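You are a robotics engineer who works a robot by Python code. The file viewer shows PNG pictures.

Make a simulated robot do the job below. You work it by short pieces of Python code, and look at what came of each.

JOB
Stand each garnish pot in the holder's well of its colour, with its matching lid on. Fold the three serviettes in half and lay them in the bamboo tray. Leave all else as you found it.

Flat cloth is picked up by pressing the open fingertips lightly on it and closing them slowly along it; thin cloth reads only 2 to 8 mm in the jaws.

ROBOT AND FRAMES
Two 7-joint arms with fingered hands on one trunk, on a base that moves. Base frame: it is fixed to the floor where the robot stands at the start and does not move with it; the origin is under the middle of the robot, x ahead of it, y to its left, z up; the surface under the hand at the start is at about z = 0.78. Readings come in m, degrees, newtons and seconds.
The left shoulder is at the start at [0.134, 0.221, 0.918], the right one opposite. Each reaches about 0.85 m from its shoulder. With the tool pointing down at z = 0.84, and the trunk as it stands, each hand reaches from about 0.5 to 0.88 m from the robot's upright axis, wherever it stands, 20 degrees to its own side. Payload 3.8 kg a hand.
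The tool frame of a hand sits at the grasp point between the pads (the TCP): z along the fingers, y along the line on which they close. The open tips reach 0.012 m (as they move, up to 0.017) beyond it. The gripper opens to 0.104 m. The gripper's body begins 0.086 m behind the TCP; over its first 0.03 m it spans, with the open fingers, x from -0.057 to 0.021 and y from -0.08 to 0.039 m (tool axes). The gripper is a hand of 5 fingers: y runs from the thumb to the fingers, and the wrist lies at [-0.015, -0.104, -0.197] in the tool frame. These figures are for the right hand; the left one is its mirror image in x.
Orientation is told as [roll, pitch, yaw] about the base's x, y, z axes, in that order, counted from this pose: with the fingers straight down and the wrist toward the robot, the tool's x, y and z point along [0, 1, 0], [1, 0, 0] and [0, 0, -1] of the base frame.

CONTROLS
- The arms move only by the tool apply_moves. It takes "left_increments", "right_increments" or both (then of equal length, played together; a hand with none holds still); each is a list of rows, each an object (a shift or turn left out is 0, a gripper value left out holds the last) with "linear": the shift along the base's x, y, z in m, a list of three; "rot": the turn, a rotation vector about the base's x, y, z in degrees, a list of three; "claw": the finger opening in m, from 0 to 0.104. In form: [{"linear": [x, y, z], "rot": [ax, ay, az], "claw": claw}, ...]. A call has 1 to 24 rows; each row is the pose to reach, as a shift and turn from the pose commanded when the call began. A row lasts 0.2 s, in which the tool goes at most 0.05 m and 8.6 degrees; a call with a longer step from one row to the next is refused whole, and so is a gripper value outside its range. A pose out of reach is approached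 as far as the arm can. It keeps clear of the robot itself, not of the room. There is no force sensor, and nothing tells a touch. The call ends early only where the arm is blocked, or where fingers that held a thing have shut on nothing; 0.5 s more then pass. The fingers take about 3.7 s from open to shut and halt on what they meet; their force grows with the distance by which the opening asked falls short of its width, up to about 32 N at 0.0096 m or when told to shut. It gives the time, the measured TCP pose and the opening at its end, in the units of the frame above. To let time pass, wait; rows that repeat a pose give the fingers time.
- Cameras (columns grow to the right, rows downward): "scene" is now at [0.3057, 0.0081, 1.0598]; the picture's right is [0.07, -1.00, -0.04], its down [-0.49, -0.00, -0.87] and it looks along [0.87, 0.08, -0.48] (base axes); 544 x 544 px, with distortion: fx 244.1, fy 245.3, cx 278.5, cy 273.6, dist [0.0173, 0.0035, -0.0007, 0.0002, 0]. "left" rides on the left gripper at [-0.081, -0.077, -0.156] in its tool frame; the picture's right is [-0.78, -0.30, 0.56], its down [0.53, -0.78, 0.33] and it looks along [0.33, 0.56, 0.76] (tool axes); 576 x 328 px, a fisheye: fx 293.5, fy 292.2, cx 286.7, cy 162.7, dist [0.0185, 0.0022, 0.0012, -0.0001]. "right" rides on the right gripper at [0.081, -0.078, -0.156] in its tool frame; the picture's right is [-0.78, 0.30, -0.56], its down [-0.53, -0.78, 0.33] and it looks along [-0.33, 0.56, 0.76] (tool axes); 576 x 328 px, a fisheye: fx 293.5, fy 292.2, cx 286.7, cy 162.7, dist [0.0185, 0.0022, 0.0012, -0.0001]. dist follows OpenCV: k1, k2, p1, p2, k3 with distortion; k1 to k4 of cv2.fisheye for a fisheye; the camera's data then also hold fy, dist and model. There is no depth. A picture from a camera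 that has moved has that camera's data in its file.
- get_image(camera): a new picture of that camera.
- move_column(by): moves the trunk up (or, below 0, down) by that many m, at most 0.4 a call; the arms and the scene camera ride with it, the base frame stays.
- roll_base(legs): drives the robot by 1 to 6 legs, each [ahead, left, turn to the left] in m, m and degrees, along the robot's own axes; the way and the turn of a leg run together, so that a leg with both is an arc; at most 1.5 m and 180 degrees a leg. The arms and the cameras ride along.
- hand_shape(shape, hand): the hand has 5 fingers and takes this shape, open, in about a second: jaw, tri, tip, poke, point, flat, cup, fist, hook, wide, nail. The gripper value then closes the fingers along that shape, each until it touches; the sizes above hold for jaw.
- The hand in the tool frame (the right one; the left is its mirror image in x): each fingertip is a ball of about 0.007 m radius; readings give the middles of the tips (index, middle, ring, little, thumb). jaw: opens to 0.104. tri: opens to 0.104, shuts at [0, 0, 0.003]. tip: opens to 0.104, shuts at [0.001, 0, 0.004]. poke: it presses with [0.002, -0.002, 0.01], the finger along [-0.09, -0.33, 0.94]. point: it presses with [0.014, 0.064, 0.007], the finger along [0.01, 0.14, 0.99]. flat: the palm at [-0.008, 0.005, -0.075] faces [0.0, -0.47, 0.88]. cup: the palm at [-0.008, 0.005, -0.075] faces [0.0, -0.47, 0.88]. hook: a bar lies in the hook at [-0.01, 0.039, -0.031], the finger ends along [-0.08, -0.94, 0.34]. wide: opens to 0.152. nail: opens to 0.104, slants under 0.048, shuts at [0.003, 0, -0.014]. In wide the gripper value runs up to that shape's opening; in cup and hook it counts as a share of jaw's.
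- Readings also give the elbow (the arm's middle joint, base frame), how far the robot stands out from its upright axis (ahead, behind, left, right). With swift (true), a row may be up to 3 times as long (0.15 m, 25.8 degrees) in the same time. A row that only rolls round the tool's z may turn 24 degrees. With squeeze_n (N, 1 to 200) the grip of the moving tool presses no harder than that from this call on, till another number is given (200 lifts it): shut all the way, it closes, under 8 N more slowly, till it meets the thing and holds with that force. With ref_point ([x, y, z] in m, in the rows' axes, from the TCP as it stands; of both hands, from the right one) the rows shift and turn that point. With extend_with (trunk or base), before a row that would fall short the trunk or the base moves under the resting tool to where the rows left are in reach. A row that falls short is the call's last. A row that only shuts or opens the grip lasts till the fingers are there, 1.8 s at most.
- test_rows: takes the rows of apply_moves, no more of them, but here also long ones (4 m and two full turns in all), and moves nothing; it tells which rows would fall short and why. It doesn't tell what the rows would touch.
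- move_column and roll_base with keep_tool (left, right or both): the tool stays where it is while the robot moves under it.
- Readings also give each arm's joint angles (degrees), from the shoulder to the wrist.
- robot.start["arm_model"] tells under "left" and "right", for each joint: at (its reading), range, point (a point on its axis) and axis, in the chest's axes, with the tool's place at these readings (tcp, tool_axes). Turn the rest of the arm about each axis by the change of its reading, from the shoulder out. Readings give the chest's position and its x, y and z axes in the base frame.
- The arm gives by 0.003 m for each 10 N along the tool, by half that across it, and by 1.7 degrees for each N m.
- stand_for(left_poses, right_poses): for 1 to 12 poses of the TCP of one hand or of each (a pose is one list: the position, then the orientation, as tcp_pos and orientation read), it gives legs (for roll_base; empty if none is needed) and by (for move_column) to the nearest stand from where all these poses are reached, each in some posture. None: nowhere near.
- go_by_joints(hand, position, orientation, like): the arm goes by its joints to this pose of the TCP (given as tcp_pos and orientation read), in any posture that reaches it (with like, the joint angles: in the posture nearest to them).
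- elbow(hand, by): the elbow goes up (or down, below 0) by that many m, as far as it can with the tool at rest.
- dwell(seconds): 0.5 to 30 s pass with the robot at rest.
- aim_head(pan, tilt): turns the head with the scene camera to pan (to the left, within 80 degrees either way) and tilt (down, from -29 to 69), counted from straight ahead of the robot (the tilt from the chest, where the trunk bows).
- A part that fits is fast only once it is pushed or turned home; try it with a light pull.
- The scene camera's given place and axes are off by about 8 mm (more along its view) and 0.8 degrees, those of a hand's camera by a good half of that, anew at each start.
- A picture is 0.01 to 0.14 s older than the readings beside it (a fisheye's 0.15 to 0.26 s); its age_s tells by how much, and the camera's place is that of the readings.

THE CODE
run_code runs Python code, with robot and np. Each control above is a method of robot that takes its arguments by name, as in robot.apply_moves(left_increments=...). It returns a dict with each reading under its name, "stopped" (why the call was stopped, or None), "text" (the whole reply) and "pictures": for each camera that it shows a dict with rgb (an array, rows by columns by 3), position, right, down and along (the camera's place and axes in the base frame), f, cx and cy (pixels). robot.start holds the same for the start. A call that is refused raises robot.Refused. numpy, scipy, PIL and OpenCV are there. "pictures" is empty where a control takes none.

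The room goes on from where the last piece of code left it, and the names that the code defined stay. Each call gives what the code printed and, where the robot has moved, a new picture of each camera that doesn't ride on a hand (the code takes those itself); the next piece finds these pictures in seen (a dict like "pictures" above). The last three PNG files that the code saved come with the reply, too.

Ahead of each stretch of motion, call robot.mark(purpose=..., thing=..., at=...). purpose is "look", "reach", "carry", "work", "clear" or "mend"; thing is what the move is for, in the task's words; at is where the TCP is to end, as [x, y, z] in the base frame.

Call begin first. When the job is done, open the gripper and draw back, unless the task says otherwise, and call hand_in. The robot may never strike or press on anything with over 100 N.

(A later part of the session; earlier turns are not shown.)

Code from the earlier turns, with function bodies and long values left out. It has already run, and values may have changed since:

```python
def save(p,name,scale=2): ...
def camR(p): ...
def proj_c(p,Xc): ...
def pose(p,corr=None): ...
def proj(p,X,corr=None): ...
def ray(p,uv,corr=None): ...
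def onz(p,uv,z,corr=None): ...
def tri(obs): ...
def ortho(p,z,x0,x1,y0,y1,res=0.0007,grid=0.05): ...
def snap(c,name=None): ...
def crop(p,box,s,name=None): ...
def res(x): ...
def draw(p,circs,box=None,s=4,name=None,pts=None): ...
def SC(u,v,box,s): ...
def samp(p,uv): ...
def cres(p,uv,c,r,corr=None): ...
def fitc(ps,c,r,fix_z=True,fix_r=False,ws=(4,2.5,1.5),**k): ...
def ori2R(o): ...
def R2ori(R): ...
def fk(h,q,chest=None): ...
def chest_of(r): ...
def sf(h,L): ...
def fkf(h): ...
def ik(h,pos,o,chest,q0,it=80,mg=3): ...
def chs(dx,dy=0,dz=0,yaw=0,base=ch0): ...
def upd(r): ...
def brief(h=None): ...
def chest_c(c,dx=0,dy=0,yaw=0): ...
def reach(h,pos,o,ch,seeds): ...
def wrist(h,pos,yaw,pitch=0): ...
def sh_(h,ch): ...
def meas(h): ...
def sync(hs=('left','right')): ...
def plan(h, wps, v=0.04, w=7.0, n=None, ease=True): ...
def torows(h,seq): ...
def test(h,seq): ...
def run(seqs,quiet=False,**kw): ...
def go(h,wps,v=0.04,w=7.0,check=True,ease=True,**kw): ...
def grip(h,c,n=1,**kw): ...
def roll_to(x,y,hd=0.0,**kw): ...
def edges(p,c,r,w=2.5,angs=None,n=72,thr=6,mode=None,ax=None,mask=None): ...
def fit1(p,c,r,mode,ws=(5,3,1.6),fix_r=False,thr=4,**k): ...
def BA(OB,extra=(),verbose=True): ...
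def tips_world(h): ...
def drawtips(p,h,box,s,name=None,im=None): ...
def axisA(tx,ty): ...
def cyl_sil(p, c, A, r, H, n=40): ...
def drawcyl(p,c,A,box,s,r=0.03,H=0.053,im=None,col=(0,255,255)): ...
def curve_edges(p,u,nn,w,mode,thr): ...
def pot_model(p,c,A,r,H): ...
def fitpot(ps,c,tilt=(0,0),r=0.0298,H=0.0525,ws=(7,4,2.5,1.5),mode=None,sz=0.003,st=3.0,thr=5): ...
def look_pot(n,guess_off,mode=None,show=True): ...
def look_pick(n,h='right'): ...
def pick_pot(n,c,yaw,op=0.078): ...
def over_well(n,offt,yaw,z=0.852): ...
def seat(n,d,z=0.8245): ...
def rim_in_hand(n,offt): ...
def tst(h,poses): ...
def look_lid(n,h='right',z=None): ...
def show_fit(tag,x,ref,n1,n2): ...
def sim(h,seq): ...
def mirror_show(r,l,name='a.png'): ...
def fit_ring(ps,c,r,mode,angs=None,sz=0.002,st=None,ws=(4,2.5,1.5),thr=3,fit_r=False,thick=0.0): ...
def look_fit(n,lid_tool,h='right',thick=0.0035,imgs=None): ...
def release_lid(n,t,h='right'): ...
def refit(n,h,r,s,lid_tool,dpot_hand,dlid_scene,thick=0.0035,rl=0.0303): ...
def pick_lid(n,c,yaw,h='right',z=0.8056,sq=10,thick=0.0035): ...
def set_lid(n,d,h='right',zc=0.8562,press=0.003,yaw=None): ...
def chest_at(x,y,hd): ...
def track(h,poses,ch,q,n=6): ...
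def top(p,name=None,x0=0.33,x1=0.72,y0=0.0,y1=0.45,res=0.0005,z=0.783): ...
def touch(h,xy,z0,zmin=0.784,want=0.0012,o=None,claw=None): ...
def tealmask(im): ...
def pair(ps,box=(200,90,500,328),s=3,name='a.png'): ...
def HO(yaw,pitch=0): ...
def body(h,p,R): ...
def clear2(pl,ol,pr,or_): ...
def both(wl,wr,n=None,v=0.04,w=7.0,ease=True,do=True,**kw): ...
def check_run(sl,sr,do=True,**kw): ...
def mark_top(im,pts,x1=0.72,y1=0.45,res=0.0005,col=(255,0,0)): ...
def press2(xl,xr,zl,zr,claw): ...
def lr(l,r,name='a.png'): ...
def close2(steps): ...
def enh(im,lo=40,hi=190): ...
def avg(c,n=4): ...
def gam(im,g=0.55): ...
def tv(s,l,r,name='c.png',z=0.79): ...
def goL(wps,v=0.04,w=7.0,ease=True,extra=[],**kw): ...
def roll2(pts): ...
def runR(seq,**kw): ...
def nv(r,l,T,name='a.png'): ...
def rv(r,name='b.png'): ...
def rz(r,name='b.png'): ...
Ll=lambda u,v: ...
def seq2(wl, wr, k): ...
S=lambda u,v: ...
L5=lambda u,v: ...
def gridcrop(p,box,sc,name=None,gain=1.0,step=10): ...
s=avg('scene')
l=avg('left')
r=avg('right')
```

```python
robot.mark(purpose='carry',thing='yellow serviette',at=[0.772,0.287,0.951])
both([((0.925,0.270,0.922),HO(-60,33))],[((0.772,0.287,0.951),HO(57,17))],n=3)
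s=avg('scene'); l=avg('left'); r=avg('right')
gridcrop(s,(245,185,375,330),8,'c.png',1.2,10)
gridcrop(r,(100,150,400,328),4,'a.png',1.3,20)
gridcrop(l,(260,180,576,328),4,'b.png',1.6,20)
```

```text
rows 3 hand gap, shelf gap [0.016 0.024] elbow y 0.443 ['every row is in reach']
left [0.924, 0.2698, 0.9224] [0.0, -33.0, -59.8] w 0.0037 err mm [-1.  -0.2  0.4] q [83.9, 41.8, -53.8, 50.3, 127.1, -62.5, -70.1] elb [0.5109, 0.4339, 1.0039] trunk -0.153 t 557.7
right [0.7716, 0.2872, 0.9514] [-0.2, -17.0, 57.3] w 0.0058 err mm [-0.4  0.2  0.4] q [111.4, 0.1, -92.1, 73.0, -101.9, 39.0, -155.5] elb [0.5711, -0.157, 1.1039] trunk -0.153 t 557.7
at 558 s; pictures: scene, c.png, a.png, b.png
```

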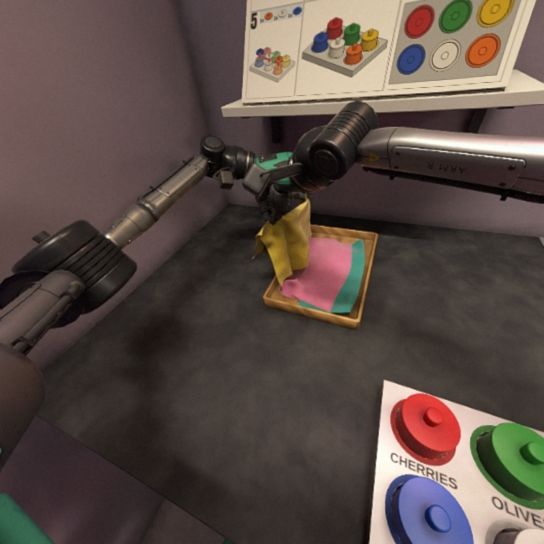

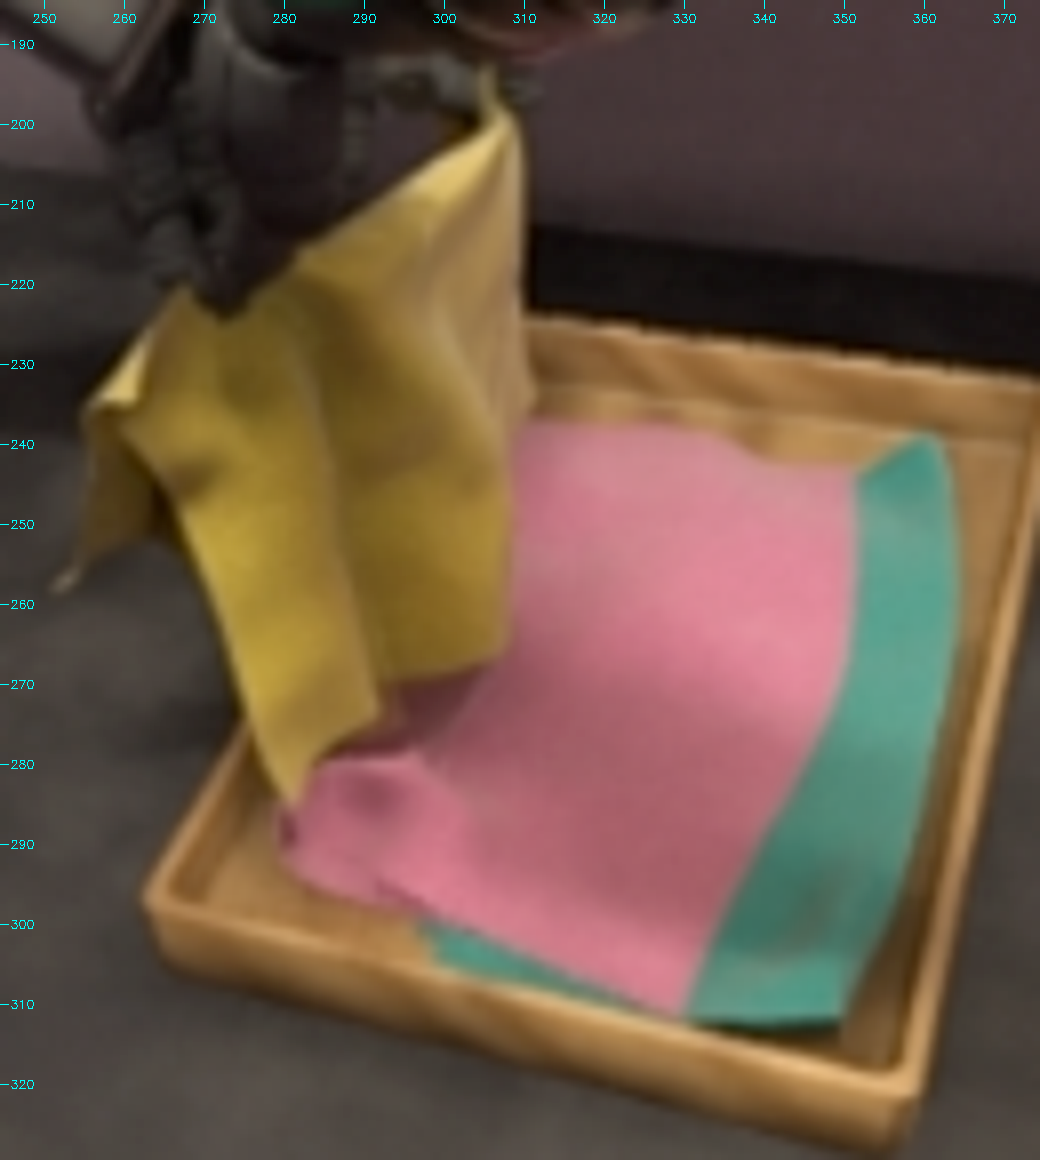

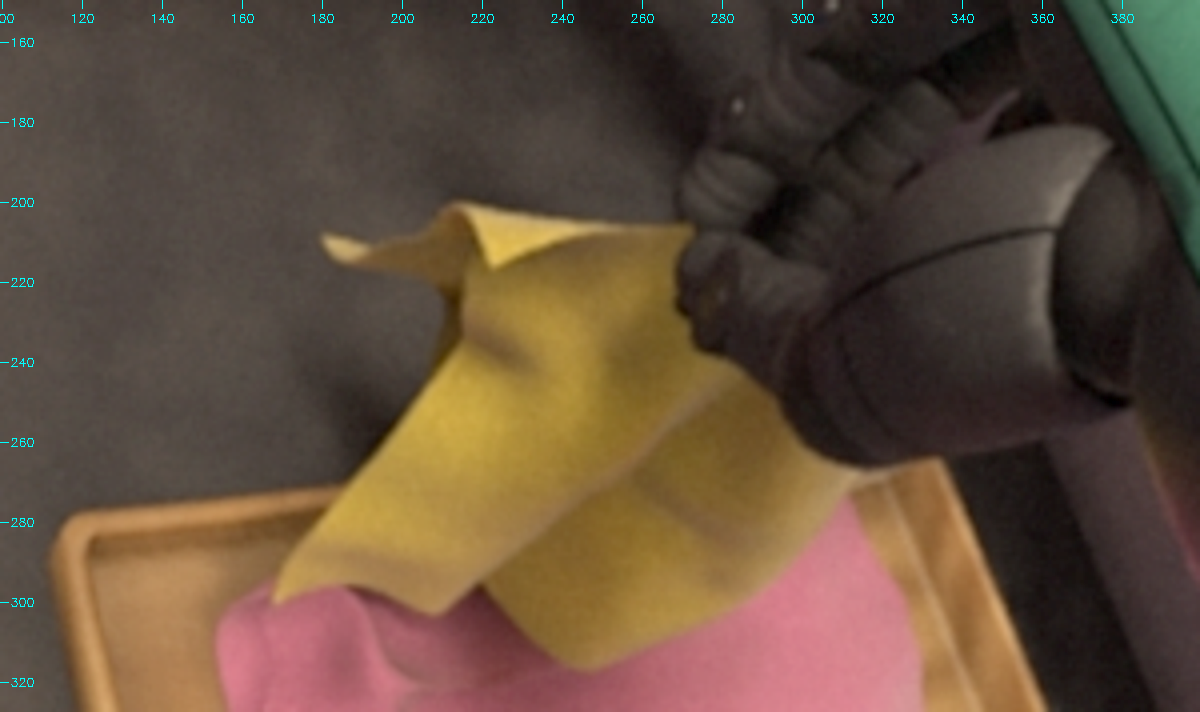

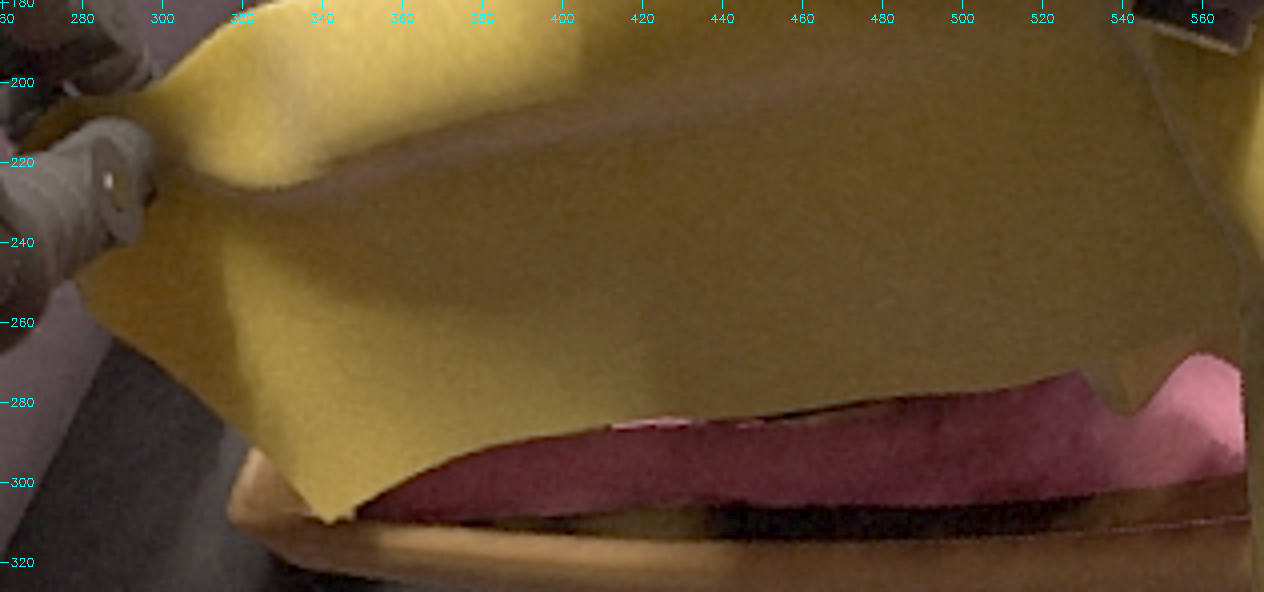

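```python
robot.mark(purpose='carry',thing='yellow serviette',at=[0.77,0.225,0.905])
both([((0.925,0.255,0.917),HO(-60,32)),((0.925,0.225,0.895),HO(-60,28))],[((0.770,0.262,0.935),HO(57,16)),((0.769,0.228,0.906),HO(57,15))],v=0.014)
s=avg('scene'); l=avg('left'); r=avg('right')
gridcrop(s,(255,195,375,330),8,'c.png',1.2,10)
gridcrop(r,(100,130,400,328),4,'a.png',1.3,20)
gridcrop(l,(240,140,576,328),4,'b.png',1.6,20)
```

```text
rows 7 hand gap, shelf gap [0.017 0.024] elbow y 0.442 ['every row is in reach']
left [0.9244, 0.2251, 0.8957] [0.3, -28.0, -60.0] w 0.0037 err mm [-0.6  0.1  0.7] q [83.4, 39.4, -57.2, 55.0, 120.9, -57.5, -64.2] elb [0.5171, 0.423, 0.9971] trunk -0.153 t 560.1
right [0.7692, 0.2281, 0.9065] [0.1, -15.0, 56.9] w 0.0058 err mm [0.2 0.1 0.5] q [108.7, 10.7, -95.2, 84.1, -105.3, 37.1, -153.5] elb [0.5719, -0.211, 1.0888] trunk -0.153 t 560.1
at 561 s; pictures: scene, c.png, a.png, b.png
```

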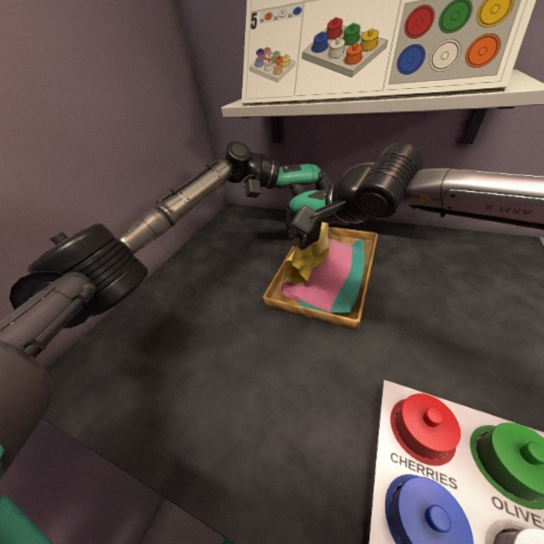

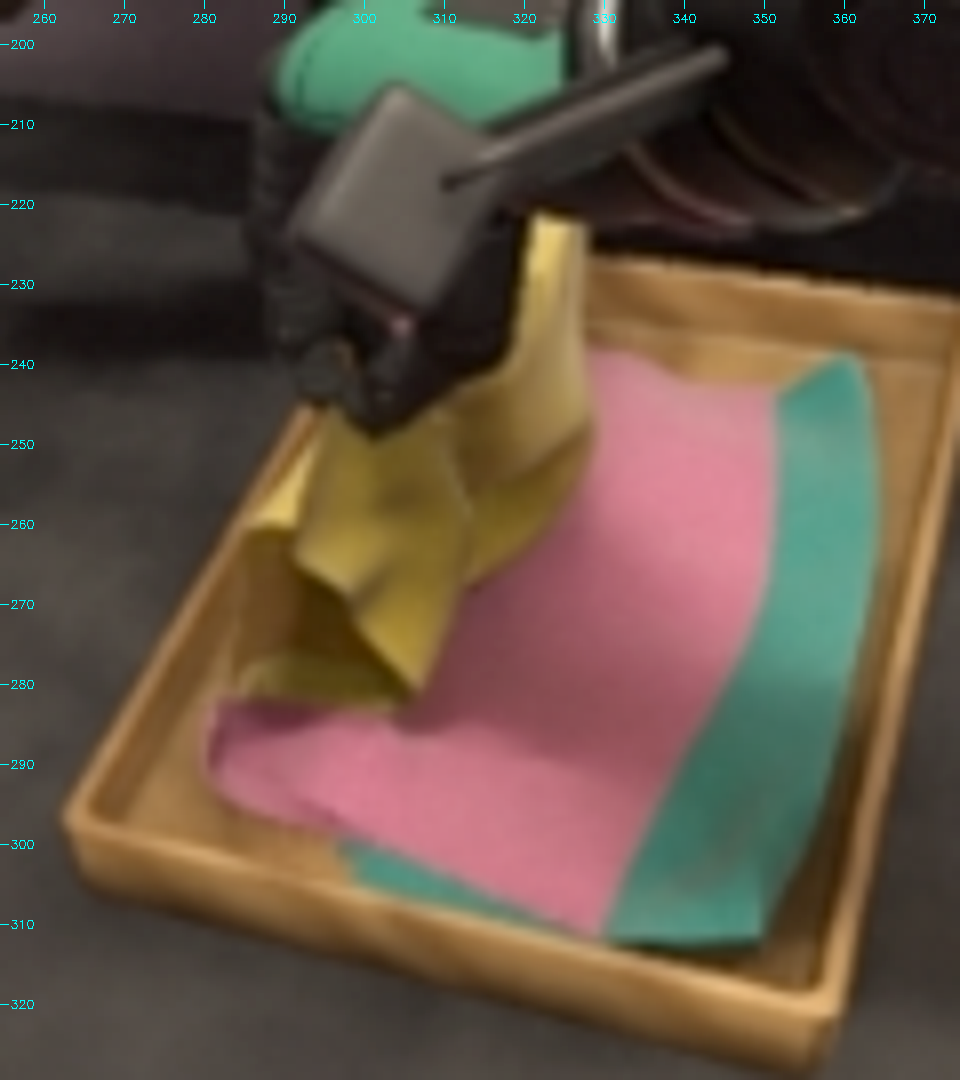

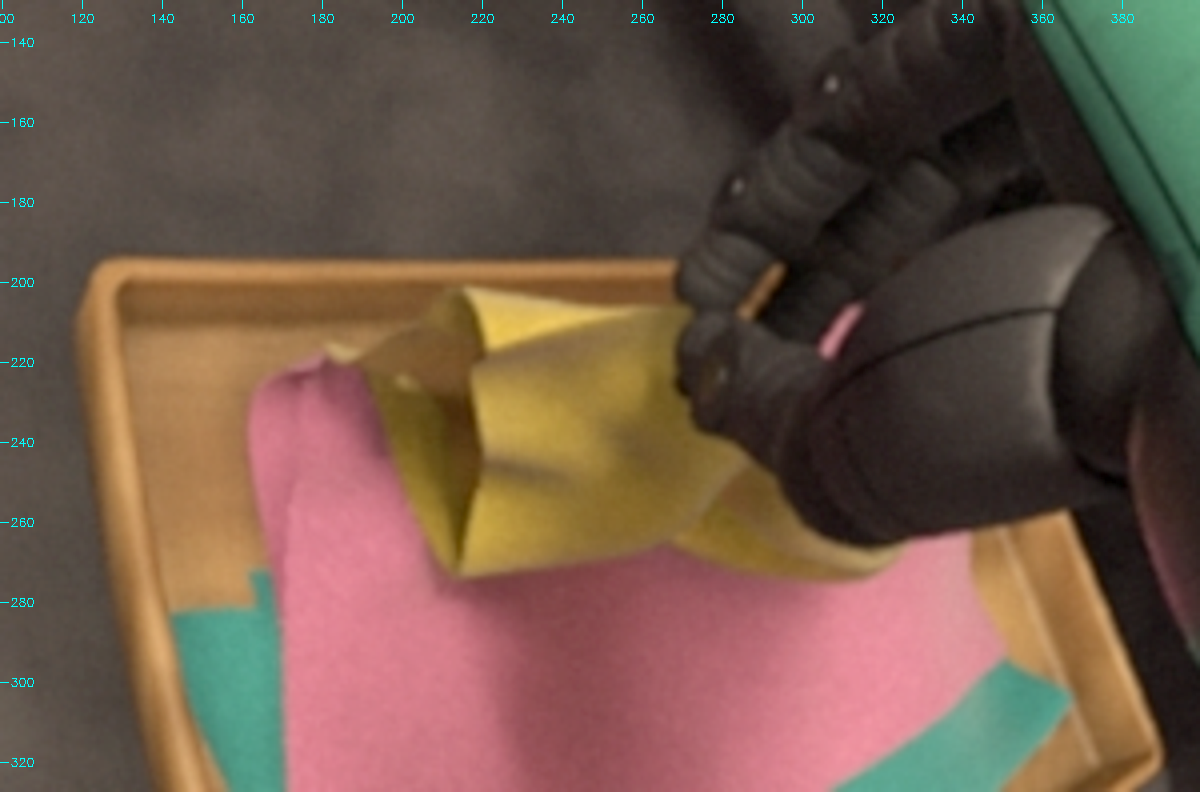

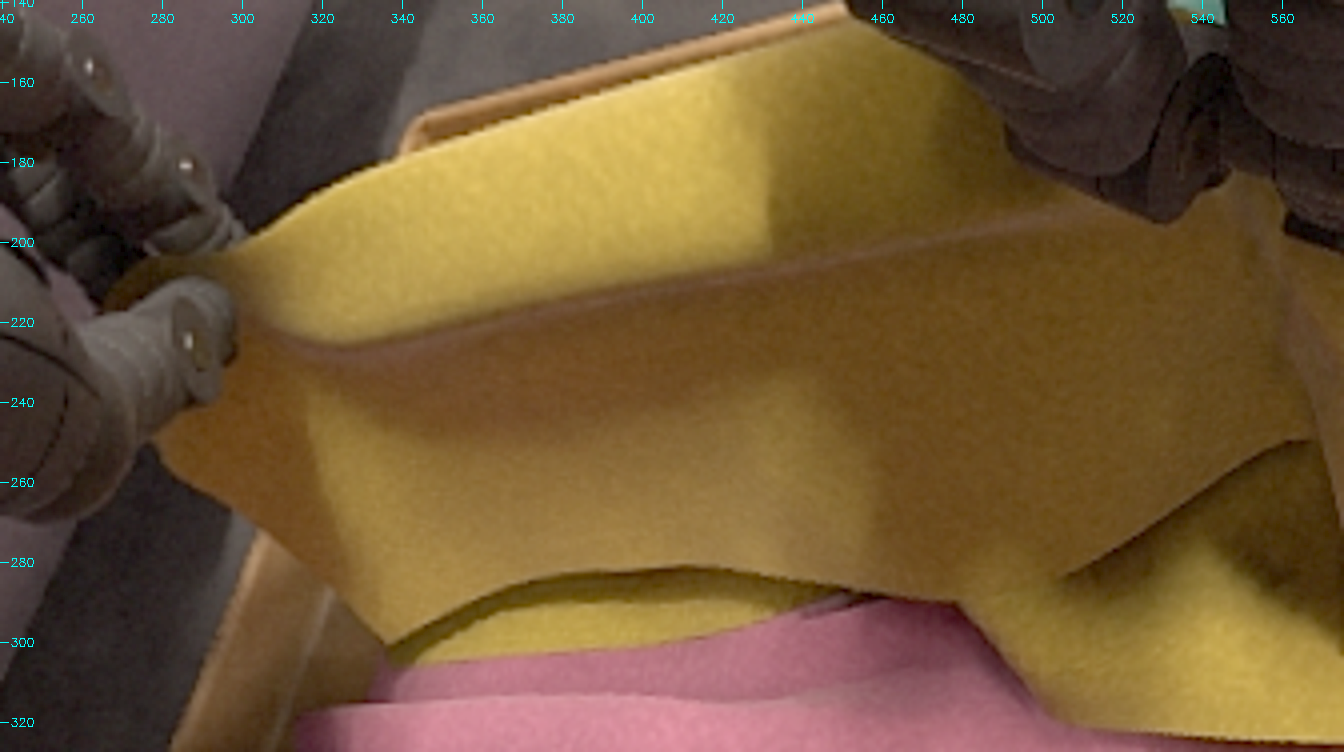

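```python
for nm,a,b in [('NL',(181,215.5),(283.5,282.5)),('heel',(214,273),(307,281)),('ridge end',(216,201),(285,260.5))]:
    print(nm,tri([(r,a),(s,b)]))
for z in (0.79,0.80,0.81):
    print(z,'bottom edge L',onz(l,[(340,305),(400,301),(450,288),(478,290),(505,320),(570,326)],z).round(3).tolist())
    print('   top edge L',onz(l,[(336,300),(370,286),(410,281),(455,287),(505,283),(565,249)],z).round(3).tolist())
    print('   R',onz(r,[(189,221),(200,250),(214,273),(267,266),(290,273),(315,274)],z).round(3).tolist())
tv(s,l,r,z=0.797)
gridcrop(l,(400,230,576,328),7,'b.png',1.6,20)
gridcrop(r,(170,190,300,290),9,'a.png',1.6,10)
```

```text
NL (array([0.7364, 0.2625, 0.8158]), [[0.5, 3.8], [-1.4, -0.6]])
heel (array([0.7559, 0.2124, 0.8158]), [[0.2, 0.3], [-0.2, 0.0]])
ridge end (array([0.7335, 0.2486, 0.8822]), [[-0.0, -0.1], [0.0, 0.0]])
0.79 bottom edge L [[0.946, 0.246, 0.79], [0.89, 0.237, 0.79], [0.851, 0.225, 0.79], [0.829, 0.227, 0.79], [0.808, 0.249, 0.79], [0.764, 0.254, 0.79]]
   top edge L [[0.952, 0.242, 0.79], [0.921, 0.226, 0.79], [0.885, 0.22, 0.79], [0.847, 0.224, 0.79], [0.81, 0.222, 0.79], [0.766, 0.202, 0.79]]
   R [[0.756, 0.271, 0.79], [0.761, 0.241, 0.79], [0.77, 0.217, 0.79], [0.834, 0.216, 0.79], [0.862, 0.203, 0.79], [0.9, 0.195, 0.79]]
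0.8 bottom edge L [[0.938, 0.249, 0.8], [0.884, 0.24, 0.8], [0.848, 0.229, 0.8], [0.827, 0.231, 0.8], [0.806, 0.251, 0.8], [0.765, 0.257, 0.8]]
   top edge L [[0.944, 0.245, 0.8], [0.915, 0.229, 0.8], [0.88, 0.224, 0.8], [0.844, 0.228, 0.8], [0.809, 0.226, 0.8], [0.767, 0.207, 0.8]]
   R [[0.751, 0.267, 0.8], [0.756, 0.238, 0.8], [0.764, 0.216, 0.8], [0.826, 0.214, 0.8], [0.853, 0.202, 0.8], [0.889, 0.194, 0.8]]
0.81 bottom edge L [[0.93, 0.252, 0.81], [0.879, 0.244, 0.81], [0.844, 0.233, 0.81], [0.825, 0.235, 0.81], [0.805, 0.254, 0.81], [0.766, 0.259, 0.81]]
   top edge L [[0.936, 0.248, 0.81], [0.908, 0.233, 0.81], [0.875, 0.228, 0.81], [0.841, 0.232, 0.81], [0.807, 0.231, 0.81], [0.768, 0.212, 0.81]]
   R [[0.746, 0.263, 0.81], [0.751, 0.236, 0.81], [0.759, 0.214, 0.81], [0.818, 0.212, 0.81], [0.844, 0.201, 0.81], [0.879, 0.193, 0.81]]
at 561 s; pictures: c.png, b.png, a.png
```

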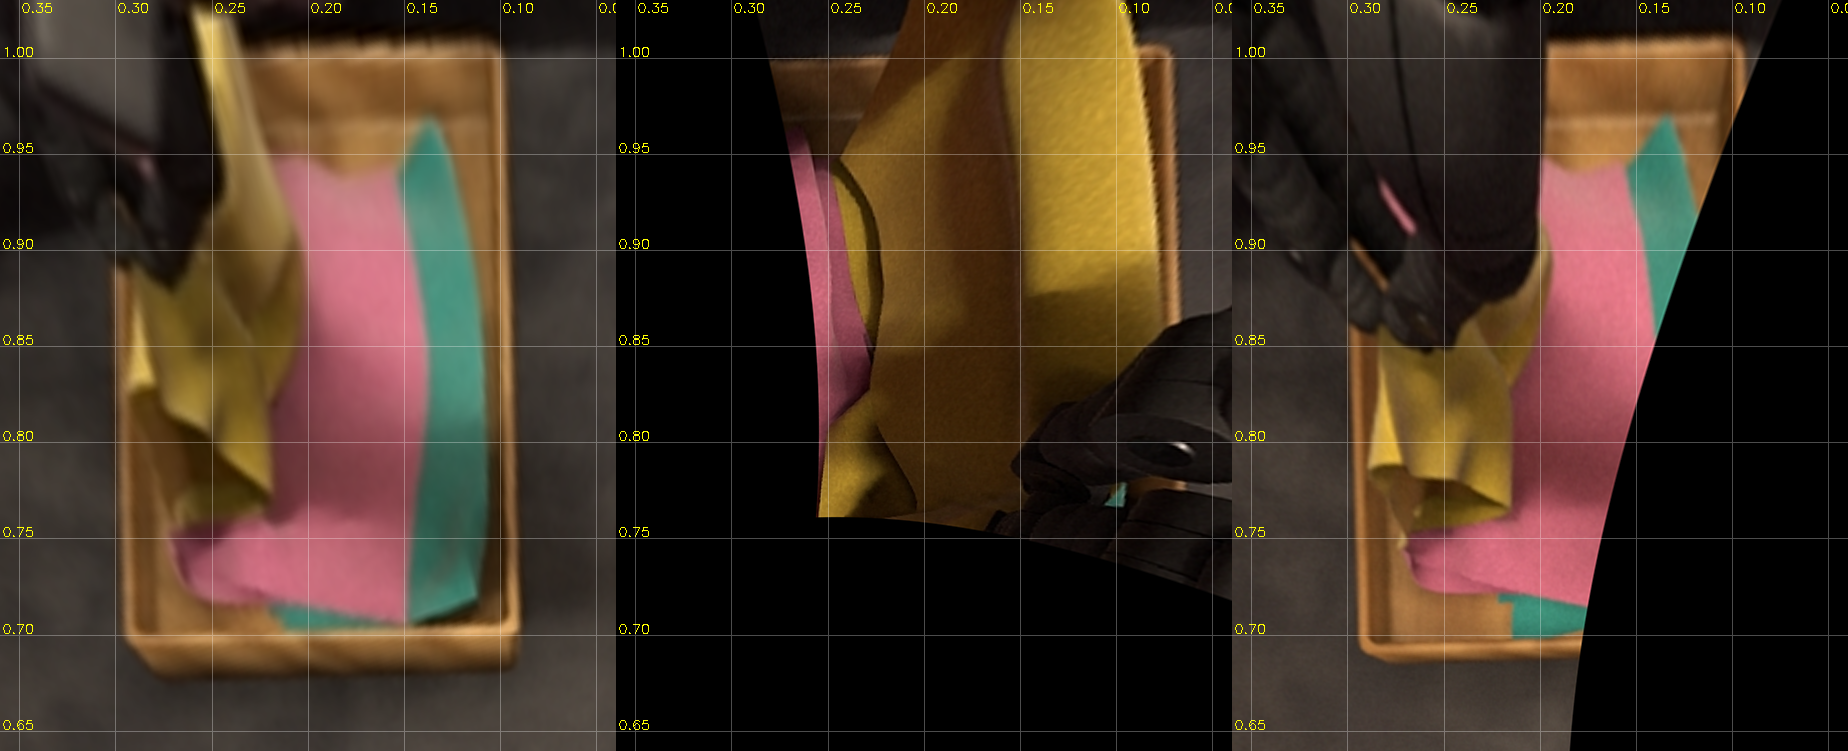

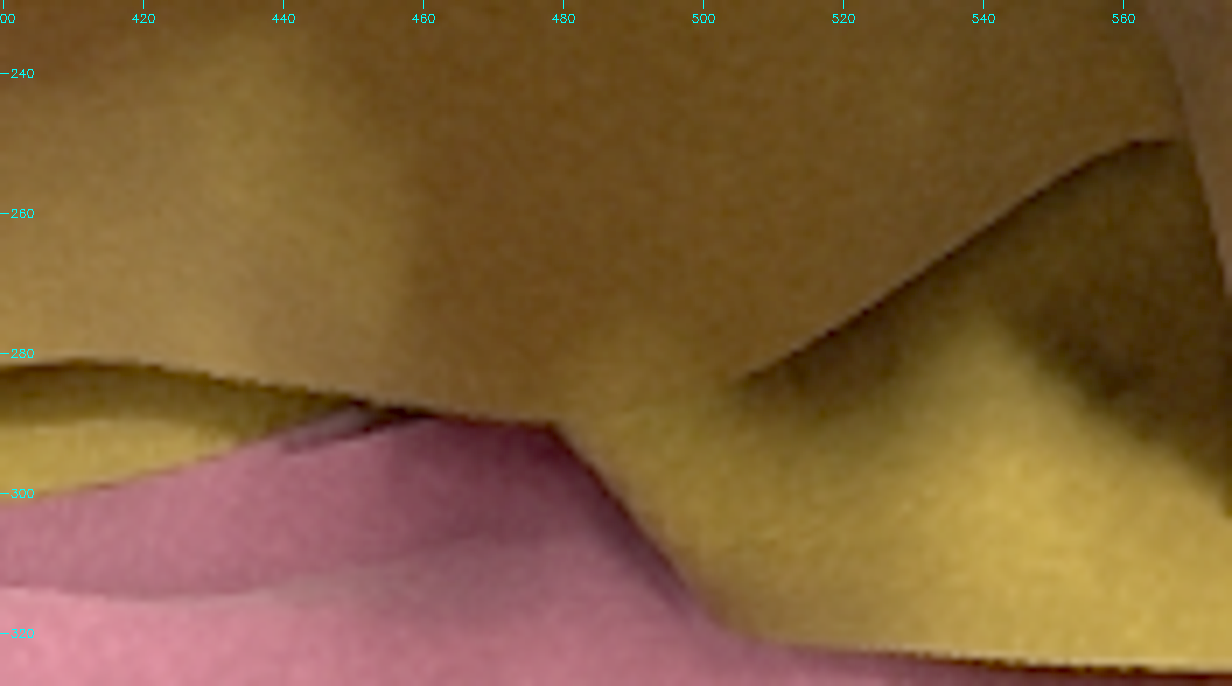

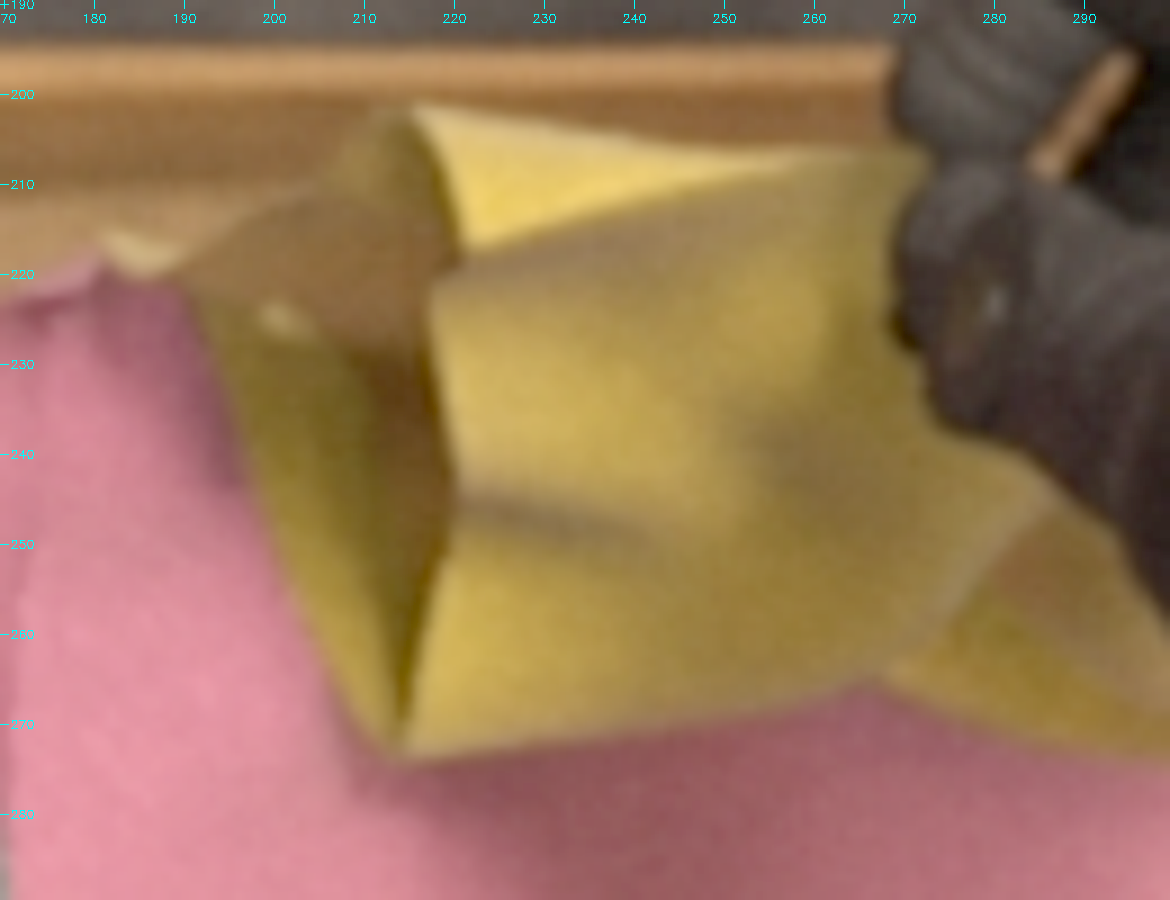

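```python
robot.mark(purpose='work',thing='yellow serviette',at=[0.757,0.165,0.895])
both([((0.914,0.172,0.885),HO(-66,27))],[((0.757,0.165,0.897),HO(66,15))],v=0.014)
s=avg('scene'); l=avg('left'); r=avg('right')
gridcrop(s,(255,195,375,330),8,'c.png',1.2,10)
gridcrop(r,(130,100,430,328),4,'a.png',1.3,20)
gridcrop(l,(240,140,576,328),4,'b.png',1.6,20)
```

```text
rows 6 hand gap, shelf gap [0.033 0.028] elbow y 0.43 ['right hand would fall short: row 6 (row 6: joint 7 at its end (1 is at the shoulder); short by 0.006 m and 1.0 degrees; another posture of the arm reaches the last pose; with extend_with the robot looks for a place from which the rows are in reach)']
Traceback (most recent call last):
  File "code238", line 2, in <module>
    both([((0.914,0.172,0.885),HO(-66,27))],[((0.757,0.165,0.897),HO(66,15))],v=0.014)
    ~~~~^^^^^^^^^^^^^^^^^^^^^^^^^^^^^^^^^^^^^^^^^^^^^^^^^^^^^^^^^^^^^^^^^^^^^^^^^^^^^^
  File "code77", line 10, in both
    return check_run(sl,sr,do,**kw)
  File "code77", line 17, in check_run
    assert ok
           ^^
AssertionError
at 561 s; pictures: scene
```

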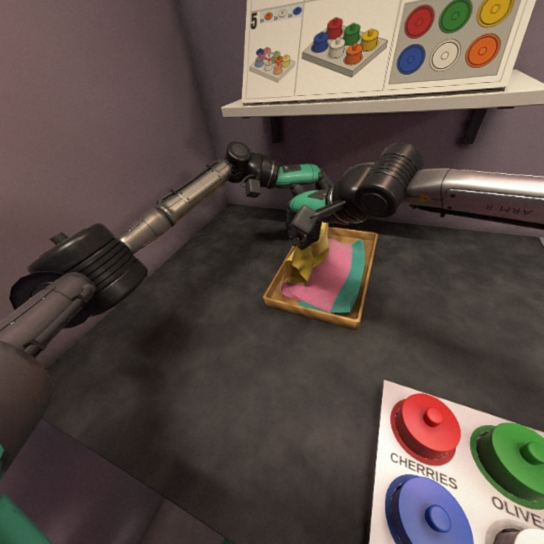

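```python
both([((0.914,0.172,0.885),HO(-66,27))],[((0.757,0.165,0.897),HO(62,17))],v=0.014)
s=avg('scene'); l=avg('left'); r=avg('right')
gridcrop(s,(255,195,375,330),8,'c.png',1.2,10)
gridcrop(r,(130,100,430,328),4,'a.png',1.3,20)
gridcrop(l,(240,140,576,328),4,'b.png',1.6,20)
```

```text
rows 6 hand gap, shelf gap [0.033 0.028] elbow y 0.43 ['every row is in reach']
left [0.9129, 0.1724, 0.8854] [0.0, -27.1, -66.0] w 0.0037 err mm [-1.1  0.4  0.4] q [84.2, 35.2, -60.2, 55.2, 121.8, -58.4, -65.3] elb [0.5281, 0.4041, 0.995] trunk -0.153 t 562.9
right [0.7566, 0.1651, 0.8979] [-0.1, -17.0, 62.1] w 0.0058 err mm [-0.4  0.1  0.9] q [106.7, 24.4, -94.9, 95.5, -100.3, 33.0, -164.5] elb [0.5581, -0.2801, 1.0781] trunk -0.153 t 562.9
at 563 s; pictures: scene, c.png, a.png, b.png
```

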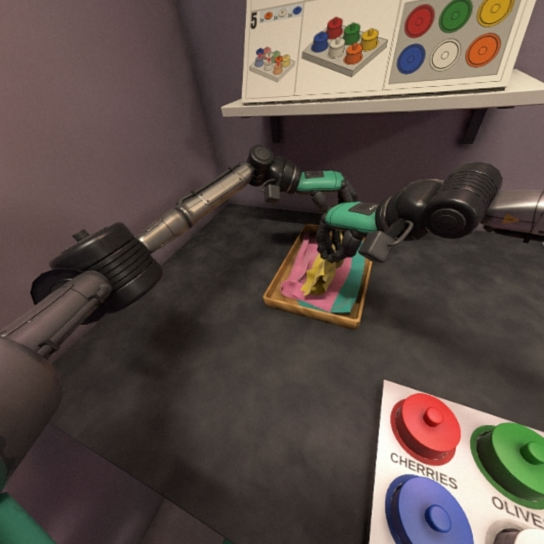

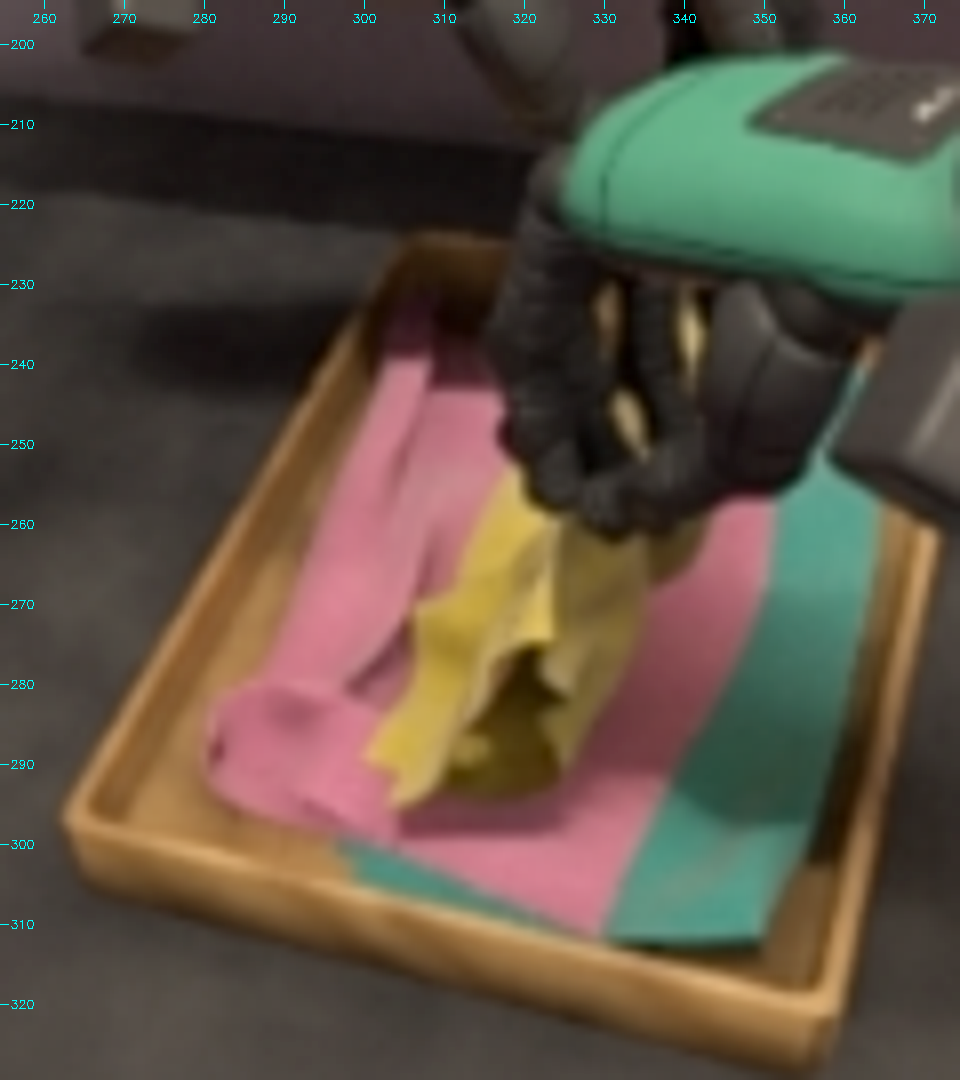

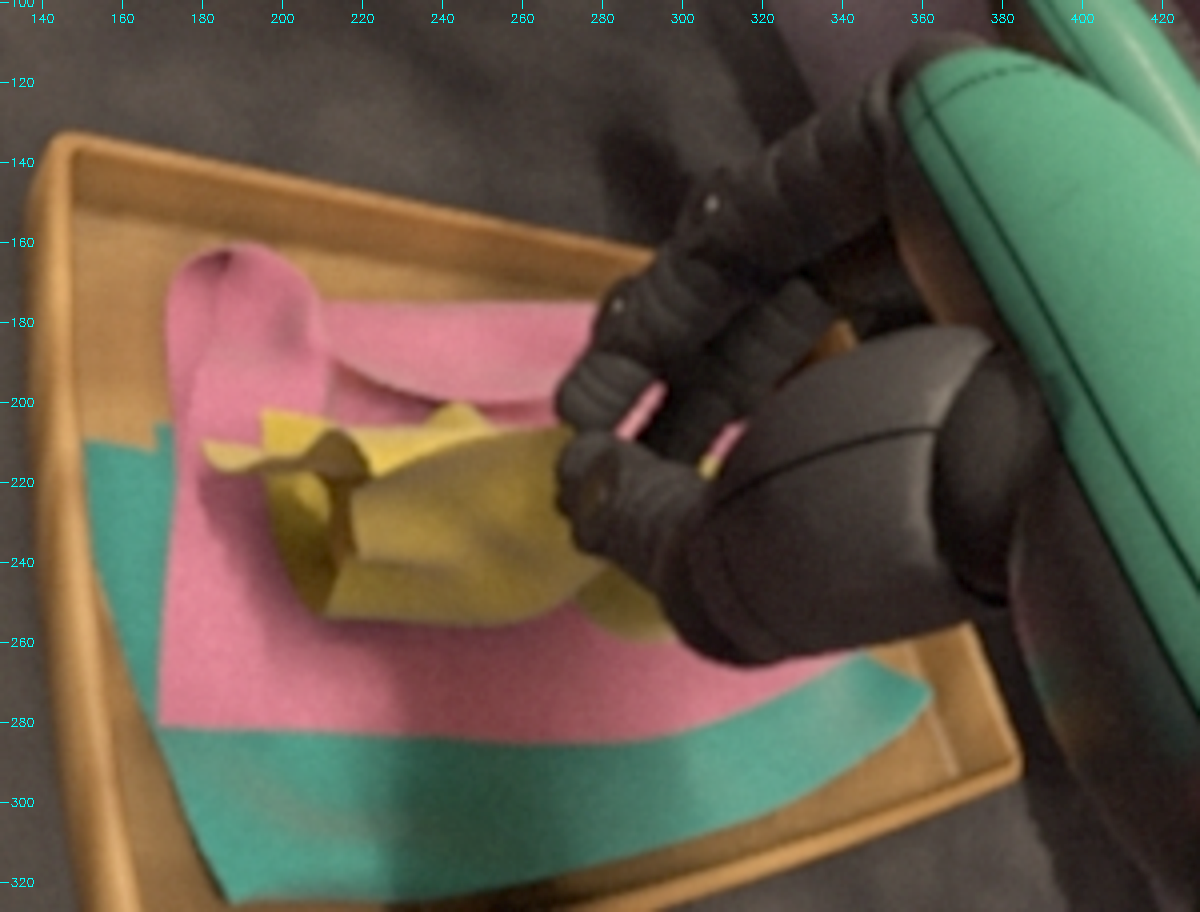

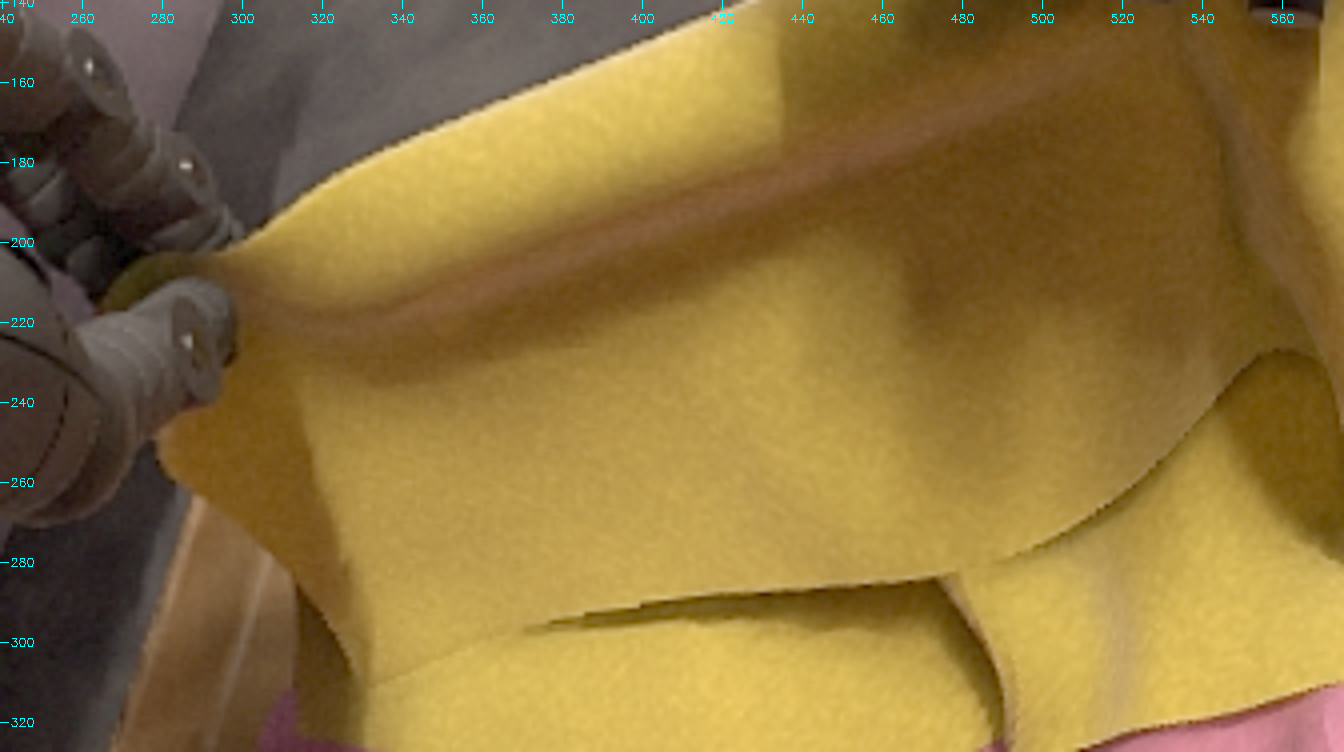

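```python
tv(s,l,r,z=0.795)
gridcrop(r,(170,180,310,290),9,'a.png',1.4,10)
gridcrop(s,(290,240,350,305),16,'b.png',1.3,5)
for nm,a,b in [('NL',(180,210),(303.5,295)),('NR',(195,202),(300.5,289)),('pleat',(245,200),(307,270))]:
    print(nm,tri([(r,a),(s,b)]))
print(tri([(r,(245,200)),(l,(493,324))]))
```

```text
NL (array([0.7224, 0.2083, 0.8073]), [[-0.0, 0.1], [-0.0, -0.0]])
NR (array([0.7416, 0.222 , 0.8011]), [[0.2, -0.3], [0.1, 0.1]])
pleat (array([0.7925, 0.2246, 0.8119]), [[0.2, -0.2], [0.0, 0.1]])
(array([0.7984, 0.2228, 0.8106]), [[4.6, 2.5], [7.2, 5.2]])
at 563 s; pictures: c.png, a.png, b.png
```

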